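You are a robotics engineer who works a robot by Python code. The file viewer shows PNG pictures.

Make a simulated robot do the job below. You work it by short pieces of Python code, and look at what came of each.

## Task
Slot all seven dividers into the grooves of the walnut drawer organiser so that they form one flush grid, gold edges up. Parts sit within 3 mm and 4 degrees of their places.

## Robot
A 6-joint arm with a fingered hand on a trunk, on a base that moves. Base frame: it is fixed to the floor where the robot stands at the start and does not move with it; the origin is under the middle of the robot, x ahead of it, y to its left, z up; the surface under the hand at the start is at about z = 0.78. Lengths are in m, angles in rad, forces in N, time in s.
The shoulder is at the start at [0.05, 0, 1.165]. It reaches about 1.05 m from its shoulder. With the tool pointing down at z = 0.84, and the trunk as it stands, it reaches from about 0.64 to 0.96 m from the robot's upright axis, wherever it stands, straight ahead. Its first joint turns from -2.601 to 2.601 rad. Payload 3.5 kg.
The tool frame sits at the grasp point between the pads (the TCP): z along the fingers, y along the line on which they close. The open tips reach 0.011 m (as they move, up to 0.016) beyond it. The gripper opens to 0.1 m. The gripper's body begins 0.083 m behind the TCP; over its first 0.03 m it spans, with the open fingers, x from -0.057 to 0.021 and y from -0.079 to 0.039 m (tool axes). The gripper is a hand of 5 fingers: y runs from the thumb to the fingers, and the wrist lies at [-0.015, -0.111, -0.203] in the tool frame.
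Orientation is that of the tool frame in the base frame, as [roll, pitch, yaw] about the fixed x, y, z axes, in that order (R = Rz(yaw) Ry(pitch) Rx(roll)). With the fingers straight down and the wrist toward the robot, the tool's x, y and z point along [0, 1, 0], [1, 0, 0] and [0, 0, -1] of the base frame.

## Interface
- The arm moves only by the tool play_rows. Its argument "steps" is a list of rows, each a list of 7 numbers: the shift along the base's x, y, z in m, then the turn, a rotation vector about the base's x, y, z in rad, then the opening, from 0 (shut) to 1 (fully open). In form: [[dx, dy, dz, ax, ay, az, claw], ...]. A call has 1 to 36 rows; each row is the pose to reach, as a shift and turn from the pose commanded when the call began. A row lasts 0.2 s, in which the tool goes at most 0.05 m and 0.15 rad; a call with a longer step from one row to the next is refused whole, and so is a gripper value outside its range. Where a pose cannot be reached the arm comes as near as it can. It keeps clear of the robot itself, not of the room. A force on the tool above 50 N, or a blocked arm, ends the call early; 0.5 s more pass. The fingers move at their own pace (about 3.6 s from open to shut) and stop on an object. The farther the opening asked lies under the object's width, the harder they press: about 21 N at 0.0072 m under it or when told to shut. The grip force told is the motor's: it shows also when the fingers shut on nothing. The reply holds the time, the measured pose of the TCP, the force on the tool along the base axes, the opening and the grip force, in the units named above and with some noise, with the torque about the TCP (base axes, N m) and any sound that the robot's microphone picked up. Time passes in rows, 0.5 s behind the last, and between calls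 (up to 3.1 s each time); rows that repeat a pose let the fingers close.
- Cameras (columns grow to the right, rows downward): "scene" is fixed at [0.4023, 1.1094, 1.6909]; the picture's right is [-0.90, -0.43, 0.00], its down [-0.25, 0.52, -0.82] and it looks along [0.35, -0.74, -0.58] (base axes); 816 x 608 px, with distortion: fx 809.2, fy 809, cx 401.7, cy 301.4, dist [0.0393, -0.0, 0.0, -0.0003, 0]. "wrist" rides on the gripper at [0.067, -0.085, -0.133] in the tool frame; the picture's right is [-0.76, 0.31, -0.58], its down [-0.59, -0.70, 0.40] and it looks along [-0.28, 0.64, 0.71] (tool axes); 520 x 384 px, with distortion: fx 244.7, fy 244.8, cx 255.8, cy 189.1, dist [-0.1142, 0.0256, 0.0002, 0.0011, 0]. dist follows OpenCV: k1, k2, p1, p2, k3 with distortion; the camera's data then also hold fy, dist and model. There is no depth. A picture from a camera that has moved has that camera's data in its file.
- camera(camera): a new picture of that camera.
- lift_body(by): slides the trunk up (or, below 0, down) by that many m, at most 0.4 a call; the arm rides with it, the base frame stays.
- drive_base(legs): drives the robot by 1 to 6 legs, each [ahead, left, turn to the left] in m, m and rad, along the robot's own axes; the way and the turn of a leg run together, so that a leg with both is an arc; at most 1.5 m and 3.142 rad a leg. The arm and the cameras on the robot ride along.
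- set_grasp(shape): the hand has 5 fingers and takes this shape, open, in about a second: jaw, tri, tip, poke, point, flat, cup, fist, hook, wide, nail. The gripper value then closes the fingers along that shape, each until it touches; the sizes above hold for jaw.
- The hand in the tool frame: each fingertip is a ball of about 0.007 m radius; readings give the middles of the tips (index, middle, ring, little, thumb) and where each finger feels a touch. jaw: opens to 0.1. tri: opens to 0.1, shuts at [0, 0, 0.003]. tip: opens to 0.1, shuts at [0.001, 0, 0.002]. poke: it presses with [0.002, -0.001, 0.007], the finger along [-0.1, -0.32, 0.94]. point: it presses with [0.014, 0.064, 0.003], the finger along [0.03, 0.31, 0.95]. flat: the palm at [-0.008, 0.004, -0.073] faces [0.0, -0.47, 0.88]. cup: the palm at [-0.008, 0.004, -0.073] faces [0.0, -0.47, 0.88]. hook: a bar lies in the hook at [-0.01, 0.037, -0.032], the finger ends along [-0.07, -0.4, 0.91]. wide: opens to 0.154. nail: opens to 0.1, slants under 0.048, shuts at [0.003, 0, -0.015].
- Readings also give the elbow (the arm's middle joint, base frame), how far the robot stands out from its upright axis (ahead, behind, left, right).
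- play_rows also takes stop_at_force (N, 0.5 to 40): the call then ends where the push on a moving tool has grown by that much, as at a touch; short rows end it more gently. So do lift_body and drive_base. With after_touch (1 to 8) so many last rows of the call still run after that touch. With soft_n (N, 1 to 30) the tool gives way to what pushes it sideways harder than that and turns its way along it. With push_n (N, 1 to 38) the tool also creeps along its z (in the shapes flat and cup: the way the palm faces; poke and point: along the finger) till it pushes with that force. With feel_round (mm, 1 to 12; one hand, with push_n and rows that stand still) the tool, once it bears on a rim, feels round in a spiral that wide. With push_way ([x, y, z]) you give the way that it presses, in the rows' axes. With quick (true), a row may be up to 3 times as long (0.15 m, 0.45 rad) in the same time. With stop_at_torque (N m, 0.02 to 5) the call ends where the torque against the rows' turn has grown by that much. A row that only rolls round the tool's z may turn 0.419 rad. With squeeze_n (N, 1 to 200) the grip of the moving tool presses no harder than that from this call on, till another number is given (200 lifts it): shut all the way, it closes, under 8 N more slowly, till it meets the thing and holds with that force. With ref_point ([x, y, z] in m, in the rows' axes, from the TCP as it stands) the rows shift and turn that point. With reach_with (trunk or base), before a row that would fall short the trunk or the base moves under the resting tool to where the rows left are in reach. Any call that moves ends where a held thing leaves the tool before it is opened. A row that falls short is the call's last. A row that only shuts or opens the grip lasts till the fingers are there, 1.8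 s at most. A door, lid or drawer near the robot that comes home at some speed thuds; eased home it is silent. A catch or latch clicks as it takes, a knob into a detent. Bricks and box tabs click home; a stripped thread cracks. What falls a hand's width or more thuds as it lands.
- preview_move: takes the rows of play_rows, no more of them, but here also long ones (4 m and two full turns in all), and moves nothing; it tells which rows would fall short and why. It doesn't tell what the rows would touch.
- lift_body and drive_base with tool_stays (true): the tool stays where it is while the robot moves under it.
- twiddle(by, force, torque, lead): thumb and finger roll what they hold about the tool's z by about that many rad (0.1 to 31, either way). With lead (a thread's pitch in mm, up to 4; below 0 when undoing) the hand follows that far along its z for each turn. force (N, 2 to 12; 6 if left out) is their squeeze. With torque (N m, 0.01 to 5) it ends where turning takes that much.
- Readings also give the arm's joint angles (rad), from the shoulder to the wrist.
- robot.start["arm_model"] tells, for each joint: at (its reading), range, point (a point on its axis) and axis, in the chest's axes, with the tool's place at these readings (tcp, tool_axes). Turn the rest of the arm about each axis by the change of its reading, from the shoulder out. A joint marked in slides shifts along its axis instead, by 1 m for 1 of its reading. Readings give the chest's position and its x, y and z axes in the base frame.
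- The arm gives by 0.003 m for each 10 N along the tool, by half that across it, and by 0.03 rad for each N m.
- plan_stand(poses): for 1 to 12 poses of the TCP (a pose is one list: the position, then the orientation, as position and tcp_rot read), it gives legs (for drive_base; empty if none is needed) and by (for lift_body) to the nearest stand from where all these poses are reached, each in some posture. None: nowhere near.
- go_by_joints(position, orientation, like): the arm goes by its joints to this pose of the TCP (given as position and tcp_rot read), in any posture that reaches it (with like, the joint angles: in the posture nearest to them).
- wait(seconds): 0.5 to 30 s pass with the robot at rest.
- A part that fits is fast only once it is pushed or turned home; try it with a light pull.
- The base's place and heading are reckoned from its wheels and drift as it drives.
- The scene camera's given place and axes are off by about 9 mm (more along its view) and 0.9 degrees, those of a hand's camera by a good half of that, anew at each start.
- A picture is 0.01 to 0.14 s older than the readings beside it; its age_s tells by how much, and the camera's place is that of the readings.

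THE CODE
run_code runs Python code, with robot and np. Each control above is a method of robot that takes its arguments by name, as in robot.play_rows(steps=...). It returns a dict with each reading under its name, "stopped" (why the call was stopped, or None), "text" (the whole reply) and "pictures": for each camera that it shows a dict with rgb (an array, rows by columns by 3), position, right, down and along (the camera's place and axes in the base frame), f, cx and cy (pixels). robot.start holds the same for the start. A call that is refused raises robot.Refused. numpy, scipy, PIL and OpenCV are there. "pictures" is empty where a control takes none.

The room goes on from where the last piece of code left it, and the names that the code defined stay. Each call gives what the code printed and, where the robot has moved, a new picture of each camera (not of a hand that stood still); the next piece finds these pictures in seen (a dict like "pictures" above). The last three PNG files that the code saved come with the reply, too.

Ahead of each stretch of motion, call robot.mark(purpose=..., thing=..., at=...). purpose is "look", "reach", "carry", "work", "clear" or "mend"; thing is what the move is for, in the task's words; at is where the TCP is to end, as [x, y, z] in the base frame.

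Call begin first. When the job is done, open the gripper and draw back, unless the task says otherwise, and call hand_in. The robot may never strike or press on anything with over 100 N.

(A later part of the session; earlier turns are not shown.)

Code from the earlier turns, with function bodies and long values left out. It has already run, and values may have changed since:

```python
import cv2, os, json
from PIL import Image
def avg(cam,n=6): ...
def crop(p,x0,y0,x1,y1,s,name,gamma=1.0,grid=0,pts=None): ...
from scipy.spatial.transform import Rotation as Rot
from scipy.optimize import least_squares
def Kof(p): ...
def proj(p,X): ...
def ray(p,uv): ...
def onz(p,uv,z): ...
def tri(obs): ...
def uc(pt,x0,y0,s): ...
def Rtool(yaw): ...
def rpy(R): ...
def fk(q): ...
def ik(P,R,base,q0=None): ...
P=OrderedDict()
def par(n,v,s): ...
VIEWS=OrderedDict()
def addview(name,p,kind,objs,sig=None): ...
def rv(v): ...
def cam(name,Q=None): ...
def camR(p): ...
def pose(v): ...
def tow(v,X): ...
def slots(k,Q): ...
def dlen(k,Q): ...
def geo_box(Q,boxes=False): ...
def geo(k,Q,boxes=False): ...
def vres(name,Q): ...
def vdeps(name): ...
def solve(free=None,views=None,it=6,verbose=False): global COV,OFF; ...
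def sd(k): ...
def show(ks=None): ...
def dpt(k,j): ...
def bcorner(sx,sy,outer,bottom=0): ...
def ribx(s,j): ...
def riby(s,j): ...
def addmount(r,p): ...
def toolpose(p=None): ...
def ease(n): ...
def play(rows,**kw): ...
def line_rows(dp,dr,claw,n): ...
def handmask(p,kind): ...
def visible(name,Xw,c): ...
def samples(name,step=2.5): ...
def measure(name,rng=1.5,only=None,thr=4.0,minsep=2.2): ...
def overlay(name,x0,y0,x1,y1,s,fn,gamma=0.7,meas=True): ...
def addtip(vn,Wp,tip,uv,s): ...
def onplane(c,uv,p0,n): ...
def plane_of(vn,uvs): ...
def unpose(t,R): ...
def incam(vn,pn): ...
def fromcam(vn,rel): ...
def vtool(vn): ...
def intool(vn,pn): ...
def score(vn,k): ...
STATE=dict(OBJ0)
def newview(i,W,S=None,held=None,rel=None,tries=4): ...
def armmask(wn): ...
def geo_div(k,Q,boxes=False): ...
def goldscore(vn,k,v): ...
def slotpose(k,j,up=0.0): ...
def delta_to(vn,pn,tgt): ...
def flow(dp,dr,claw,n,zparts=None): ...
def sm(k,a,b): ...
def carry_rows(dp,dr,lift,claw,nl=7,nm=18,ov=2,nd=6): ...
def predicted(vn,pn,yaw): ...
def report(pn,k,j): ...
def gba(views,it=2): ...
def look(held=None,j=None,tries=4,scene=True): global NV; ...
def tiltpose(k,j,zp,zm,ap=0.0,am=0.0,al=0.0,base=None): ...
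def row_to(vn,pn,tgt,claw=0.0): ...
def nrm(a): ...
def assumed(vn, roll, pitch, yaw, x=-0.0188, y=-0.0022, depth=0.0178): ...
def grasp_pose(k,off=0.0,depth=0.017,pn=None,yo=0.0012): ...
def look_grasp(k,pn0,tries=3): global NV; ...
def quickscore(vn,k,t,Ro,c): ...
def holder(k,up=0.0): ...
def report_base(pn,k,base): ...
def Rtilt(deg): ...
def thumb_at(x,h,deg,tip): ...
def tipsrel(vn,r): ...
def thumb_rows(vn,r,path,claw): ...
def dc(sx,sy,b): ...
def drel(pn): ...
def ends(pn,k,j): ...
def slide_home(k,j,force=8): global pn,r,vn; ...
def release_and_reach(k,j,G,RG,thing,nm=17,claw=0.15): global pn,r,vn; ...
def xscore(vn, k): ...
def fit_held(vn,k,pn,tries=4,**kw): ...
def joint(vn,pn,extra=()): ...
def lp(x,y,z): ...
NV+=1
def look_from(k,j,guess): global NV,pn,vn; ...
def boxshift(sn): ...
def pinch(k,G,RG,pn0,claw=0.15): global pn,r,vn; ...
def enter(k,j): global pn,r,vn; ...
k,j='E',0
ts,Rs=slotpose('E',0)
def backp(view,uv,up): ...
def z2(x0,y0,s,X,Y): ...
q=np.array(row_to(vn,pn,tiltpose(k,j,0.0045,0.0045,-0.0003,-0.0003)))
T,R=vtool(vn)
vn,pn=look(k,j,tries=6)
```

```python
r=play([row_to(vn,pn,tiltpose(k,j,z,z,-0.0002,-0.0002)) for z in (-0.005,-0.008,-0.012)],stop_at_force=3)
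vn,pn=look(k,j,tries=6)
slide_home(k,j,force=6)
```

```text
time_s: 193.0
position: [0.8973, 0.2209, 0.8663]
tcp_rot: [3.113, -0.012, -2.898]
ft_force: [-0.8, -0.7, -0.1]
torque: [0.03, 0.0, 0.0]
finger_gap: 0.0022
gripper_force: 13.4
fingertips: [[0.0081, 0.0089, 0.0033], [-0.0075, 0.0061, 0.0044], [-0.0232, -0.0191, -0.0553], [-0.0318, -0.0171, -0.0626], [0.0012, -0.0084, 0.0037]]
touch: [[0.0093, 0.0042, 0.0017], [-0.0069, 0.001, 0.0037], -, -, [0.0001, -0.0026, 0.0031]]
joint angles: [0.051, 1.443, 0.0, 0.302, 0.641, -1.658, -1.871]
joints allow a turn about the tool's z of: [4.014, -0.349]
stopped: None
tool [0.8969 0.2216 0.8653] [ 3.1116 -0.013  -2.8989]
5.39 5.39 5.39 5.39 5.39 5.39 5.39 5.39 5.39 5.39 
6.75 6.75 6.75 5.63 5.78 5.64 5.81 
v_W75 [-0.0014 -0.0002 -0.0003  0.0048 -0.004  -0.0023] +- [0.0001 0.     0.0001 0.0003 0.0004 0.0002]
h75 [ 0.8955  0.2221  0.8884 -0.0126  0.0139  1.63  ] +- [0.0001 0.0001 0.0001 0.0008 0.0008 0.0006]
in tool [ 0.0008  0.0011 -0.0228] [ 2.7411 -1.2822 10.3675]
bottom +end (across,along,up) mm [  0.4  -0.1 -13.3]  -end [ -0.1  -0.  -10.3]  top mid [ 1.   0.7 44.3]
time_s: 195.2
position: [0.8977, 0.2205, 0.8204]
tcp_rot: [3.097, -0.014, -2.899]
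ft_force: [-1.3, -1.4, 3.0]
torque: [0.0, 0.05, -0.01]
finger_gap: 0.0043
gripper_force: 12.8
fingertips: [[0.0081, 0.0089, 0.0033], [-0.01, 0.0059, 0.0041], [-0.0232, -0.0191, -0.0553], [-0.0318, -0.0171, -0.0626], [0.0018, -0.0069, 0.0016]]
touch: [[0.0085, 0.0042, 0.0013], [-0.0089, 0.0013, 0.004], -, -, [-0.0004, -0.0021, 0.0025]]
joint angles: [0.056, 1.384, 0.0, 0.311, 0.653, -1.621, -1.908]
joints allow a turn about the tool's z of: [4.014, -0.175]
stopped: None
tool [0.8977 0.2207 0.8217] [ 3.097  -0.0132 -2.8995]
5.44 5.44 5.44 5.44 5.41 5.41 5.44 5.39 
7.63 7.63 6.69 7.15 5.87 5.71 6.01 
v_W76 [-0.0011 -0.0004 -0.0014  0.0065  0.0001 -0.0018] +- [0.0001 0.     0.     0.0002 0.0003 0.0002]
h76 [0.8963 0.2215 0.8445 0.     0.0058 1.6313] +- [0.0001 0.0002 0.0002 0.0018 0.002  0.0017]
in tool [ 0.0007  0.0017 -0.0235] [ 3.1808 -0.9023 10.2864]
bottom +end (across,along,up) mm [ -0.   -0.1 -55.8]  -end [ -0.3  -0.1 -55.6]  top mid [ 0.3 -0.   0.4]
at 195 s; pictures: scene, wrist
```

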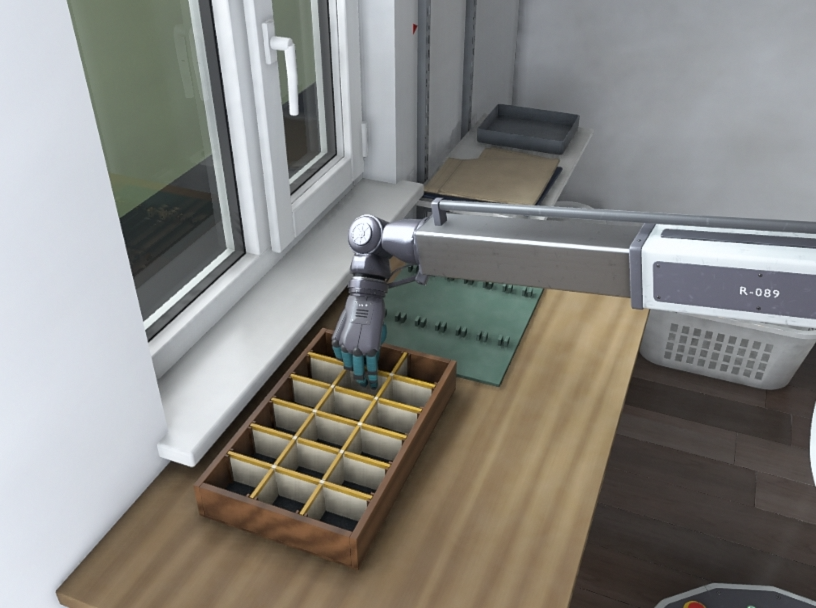

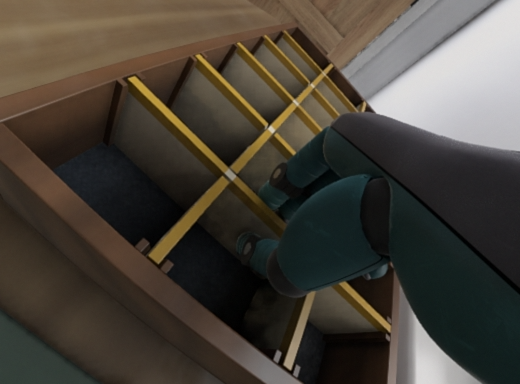

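```python
hE=pn
par('p_E',P[hE].copy(),np.array([.002,.002,.003,.02,.02,.01]));STATE['E']='p_E'
T,R=vtool(vn)
dp=np.array([-0.05,-0.07,0.16]);dr=np.array([0,0,-0.25])
robot.mark(purpose='clear',thing='seated last divider and the organiser',at=[float(x) for x in T+dp])
r=play([[0,0,0,0,0,0,0.15]])
kk=np.arange(1,17);s=sm(kk,4,16);z=0.06*sm(kk,0,7)+(dp[2]-0.06)*sm(kk,3,16);cl=0.15+0.85*np.clip((kk-5)/10,0,1)
rows=[[float(dp[0]*a),float(dp[1]*a),float(b)]+[float(x) for x in dr*a]+[float(c)] for a,b,c in zip(s,z,cl)]
pv=robot.preview_move(steps=rows);print(pv['text'])
r=play(rows)
vn,pn=look()
boxshift('S%d'%NV)
```

```text
time_s: 196.7
position: [0.8972, 0.2211, 0.8195]
tcp_rot: [3.097, -0.015, -2.899]
ft_force: [-0.4, 0.1, -0.3]
mean force: [-0.56, -0.51, 0.65]
torque: [-0.02, -0.03, 0.01]
finger_gap: 0.016
gripper_force: 0.2
fingertips: [[0.0081, 0.0158, 0.0032], [-0.0088, 0.0157, 0.0036], [-0.0225, -0.0183, -0.0452], [-0.0325, -0.0169, -0.0542], [-0.0002, -0.0149, 0.0025]]
joint angles: [0.056, 1.384, 0.0, 0.311, 0.653, -1.621, -1.908]
joints allow a turn about the tool's z of: [4.014, -0.175]
stopped: None
tool [0.8973 0.2202 0.8197] [ 3.0979 -0.0153 -2.8985]
would fall short: row 14, 15, 16 (row 14: the arm would meet the robot's body; short by 0.006 m and 0.017 rad; the last pose is in reach with the trunk moved by 0.05 m; with reach_with the robot looks for a place from which the rows are in reach)
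fingertips at the last pose, as now bent (base frame): [[0.839, 0.168, 0.978], [0.856, 0.166, 0.977], [0.871, 0.131, 1.025], [0.881, 0.132, 1.033], [0.847, 0.136, 0.977]]
time_s: 200.0
position: [0.8529, 0.1597, 0.9703]
tcp_rot: [3.097, -0.016, -3.115]
ft_force: [-0.8, 0.1, -0.4]
torque: [0.05, -0.01, -0.01]
finger_gap: 0.0647
gripper_force: 0.0
fingertips: [[0.0076, 0.038, 0.0039], [-0.008, 0.0406, 0.0042], [-0.024, -0.0165, -0.0404], [-0.0337, -0.0162, -0.0495], [-0.0001, -0.0397, 0.0032]]
joint angles: [0.157, 1.574, 0.0, 0.236, 0.681, -1.702, -1.698]
out of reach, approached as far as the arm can: row 14 (row 14: the arm would meet the robot's body; short by 0.006 m and 0.017 rad)
joints allow a turn about the tool's z of: [3.665, -0.524]
stopped: None
tool [0.8535 0.159  0.9708] [ 3.0975 -0.0147 -3.114 ]
v_W77 [-0.0015 -0.0002 -0.0017  0.005  -0.0011 -0.0013] +- [0.0002 0.0001 0.0001 0.0004 0.0007 0.0003]
organiser moved by (mm, mrad) [ 0.0049 -0.0216  0.0745]
at 200 s; pictures: scene, wrist
```

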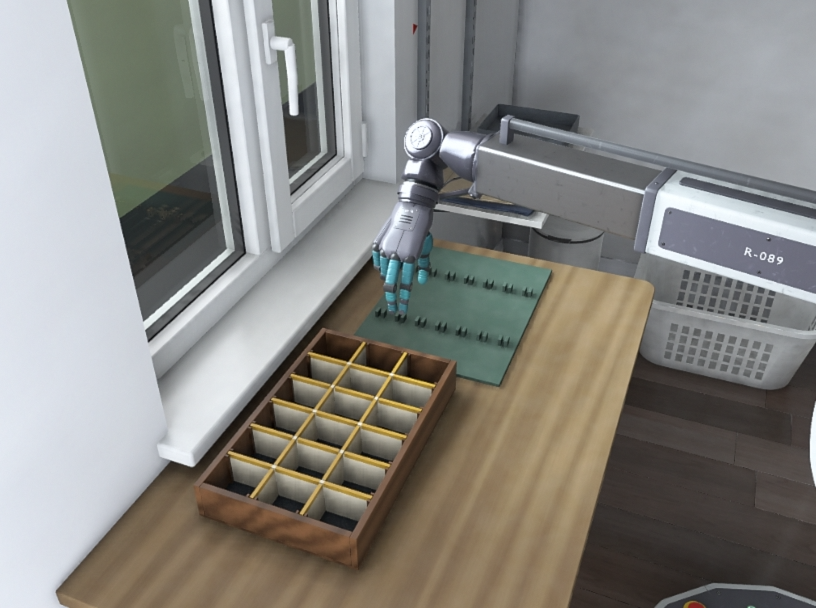

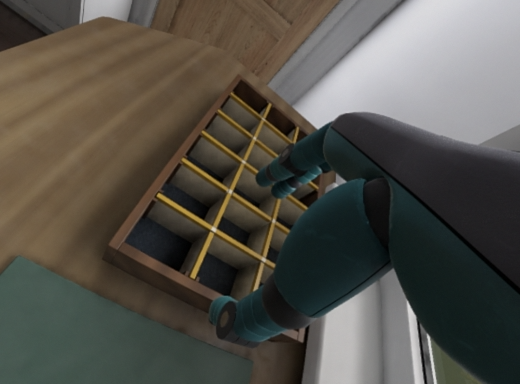

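```python
sn='S%d'%NV
keys=dict(E=0,D=1,B=2,A=3,C=4,L2=-0.5,L1=0.5)
for rng in (2.0,1.5,1.2):
    measure(sn,rng);measure(vn,rng)
    solve(['v_'+vn]+['p_'+q for q in keys],[sn,vn],it=4)
for q,jj in keys.items():
    t0,R0=slotpose(q,jj);t,R=pose(P['p_'+q])
    print(q,'offset mm',(1000*(t-t0)@R0).round(1),'angle deg',round(np.degrees(Rot.from_matrix(R@R0.T).magnitude()),2))
im=VIEWS[sn]['p']['flt'][315:575,185:470]
Image.fromarray(np.clip(cv2.resize(im,None,fx=4,fy=4,interpolation=cv2.INTER_CUBIC),0,255).astype(np.uint8)).save('fin1.png')
im=VIEWS[vn]['p']['flt'][65:320,95:345]
Image.fromarray((255*(np.clip(cv2.resize(im,None,fx=4,fy=4,interpolation=cv2.INTER_CUBIC),0,255)/255)**0.7).astype(np.uint8)).save('fin2.png')
```

```text
E offset mm [ 0.4 -0.3  0.6] angle deg 0.76
D offset mm [-0.4  0.3  0.6] angle deg 0.2
B offset mm [-0.2  0.5  0.6] angle deg 0.2
A offset mm [-0.1  0.7  0.6] angle deg 0.17
C offset mm [0.4 0.6 0.7] angle deg 0.8
L2 offset mm [-0.1 -0.1  0.3] angle deg 0.16
L1 offset mm [0.2 0.  0.2] angle deg 0.21
at 200 s; pictures: fin1.png, fin2.png
```

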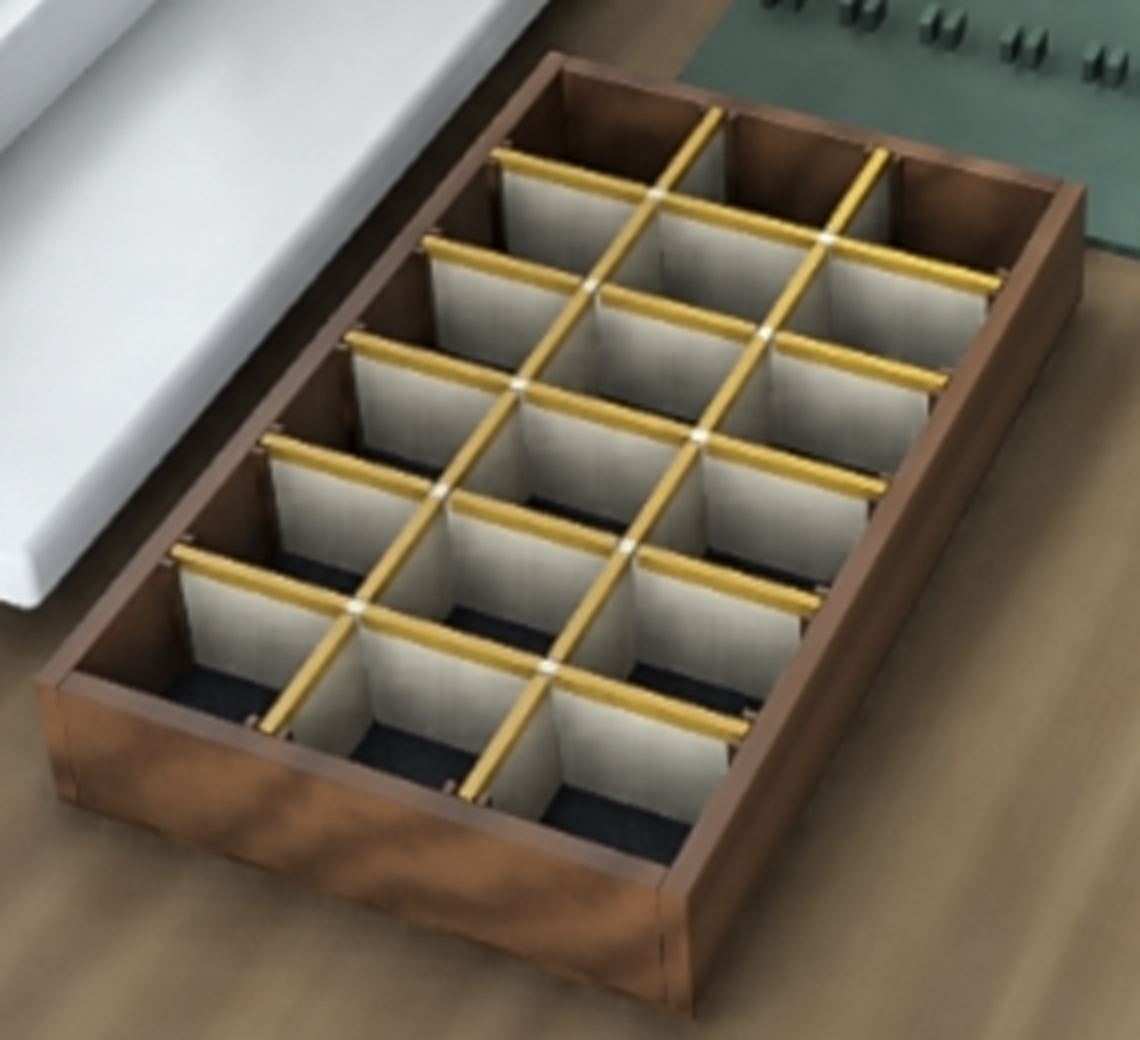

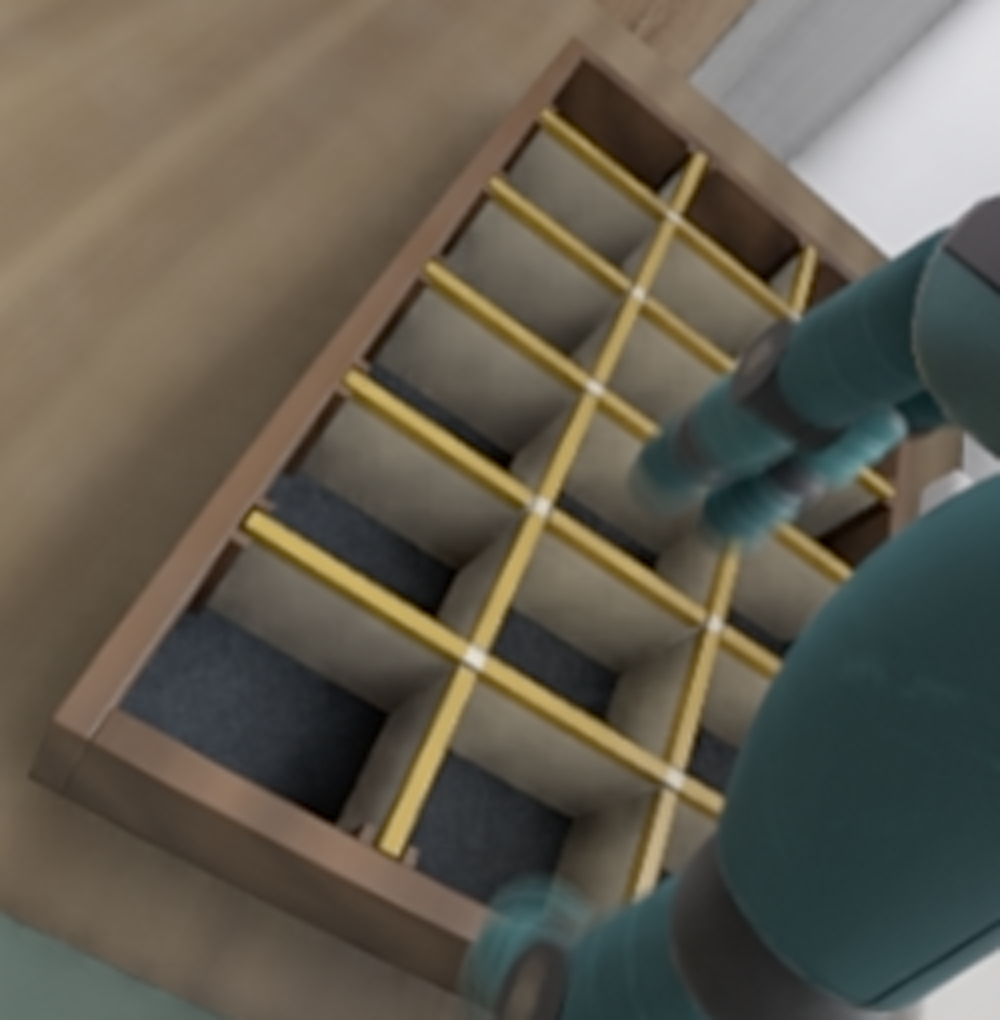

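Request:
hand_in()

```text
Handed in.
```

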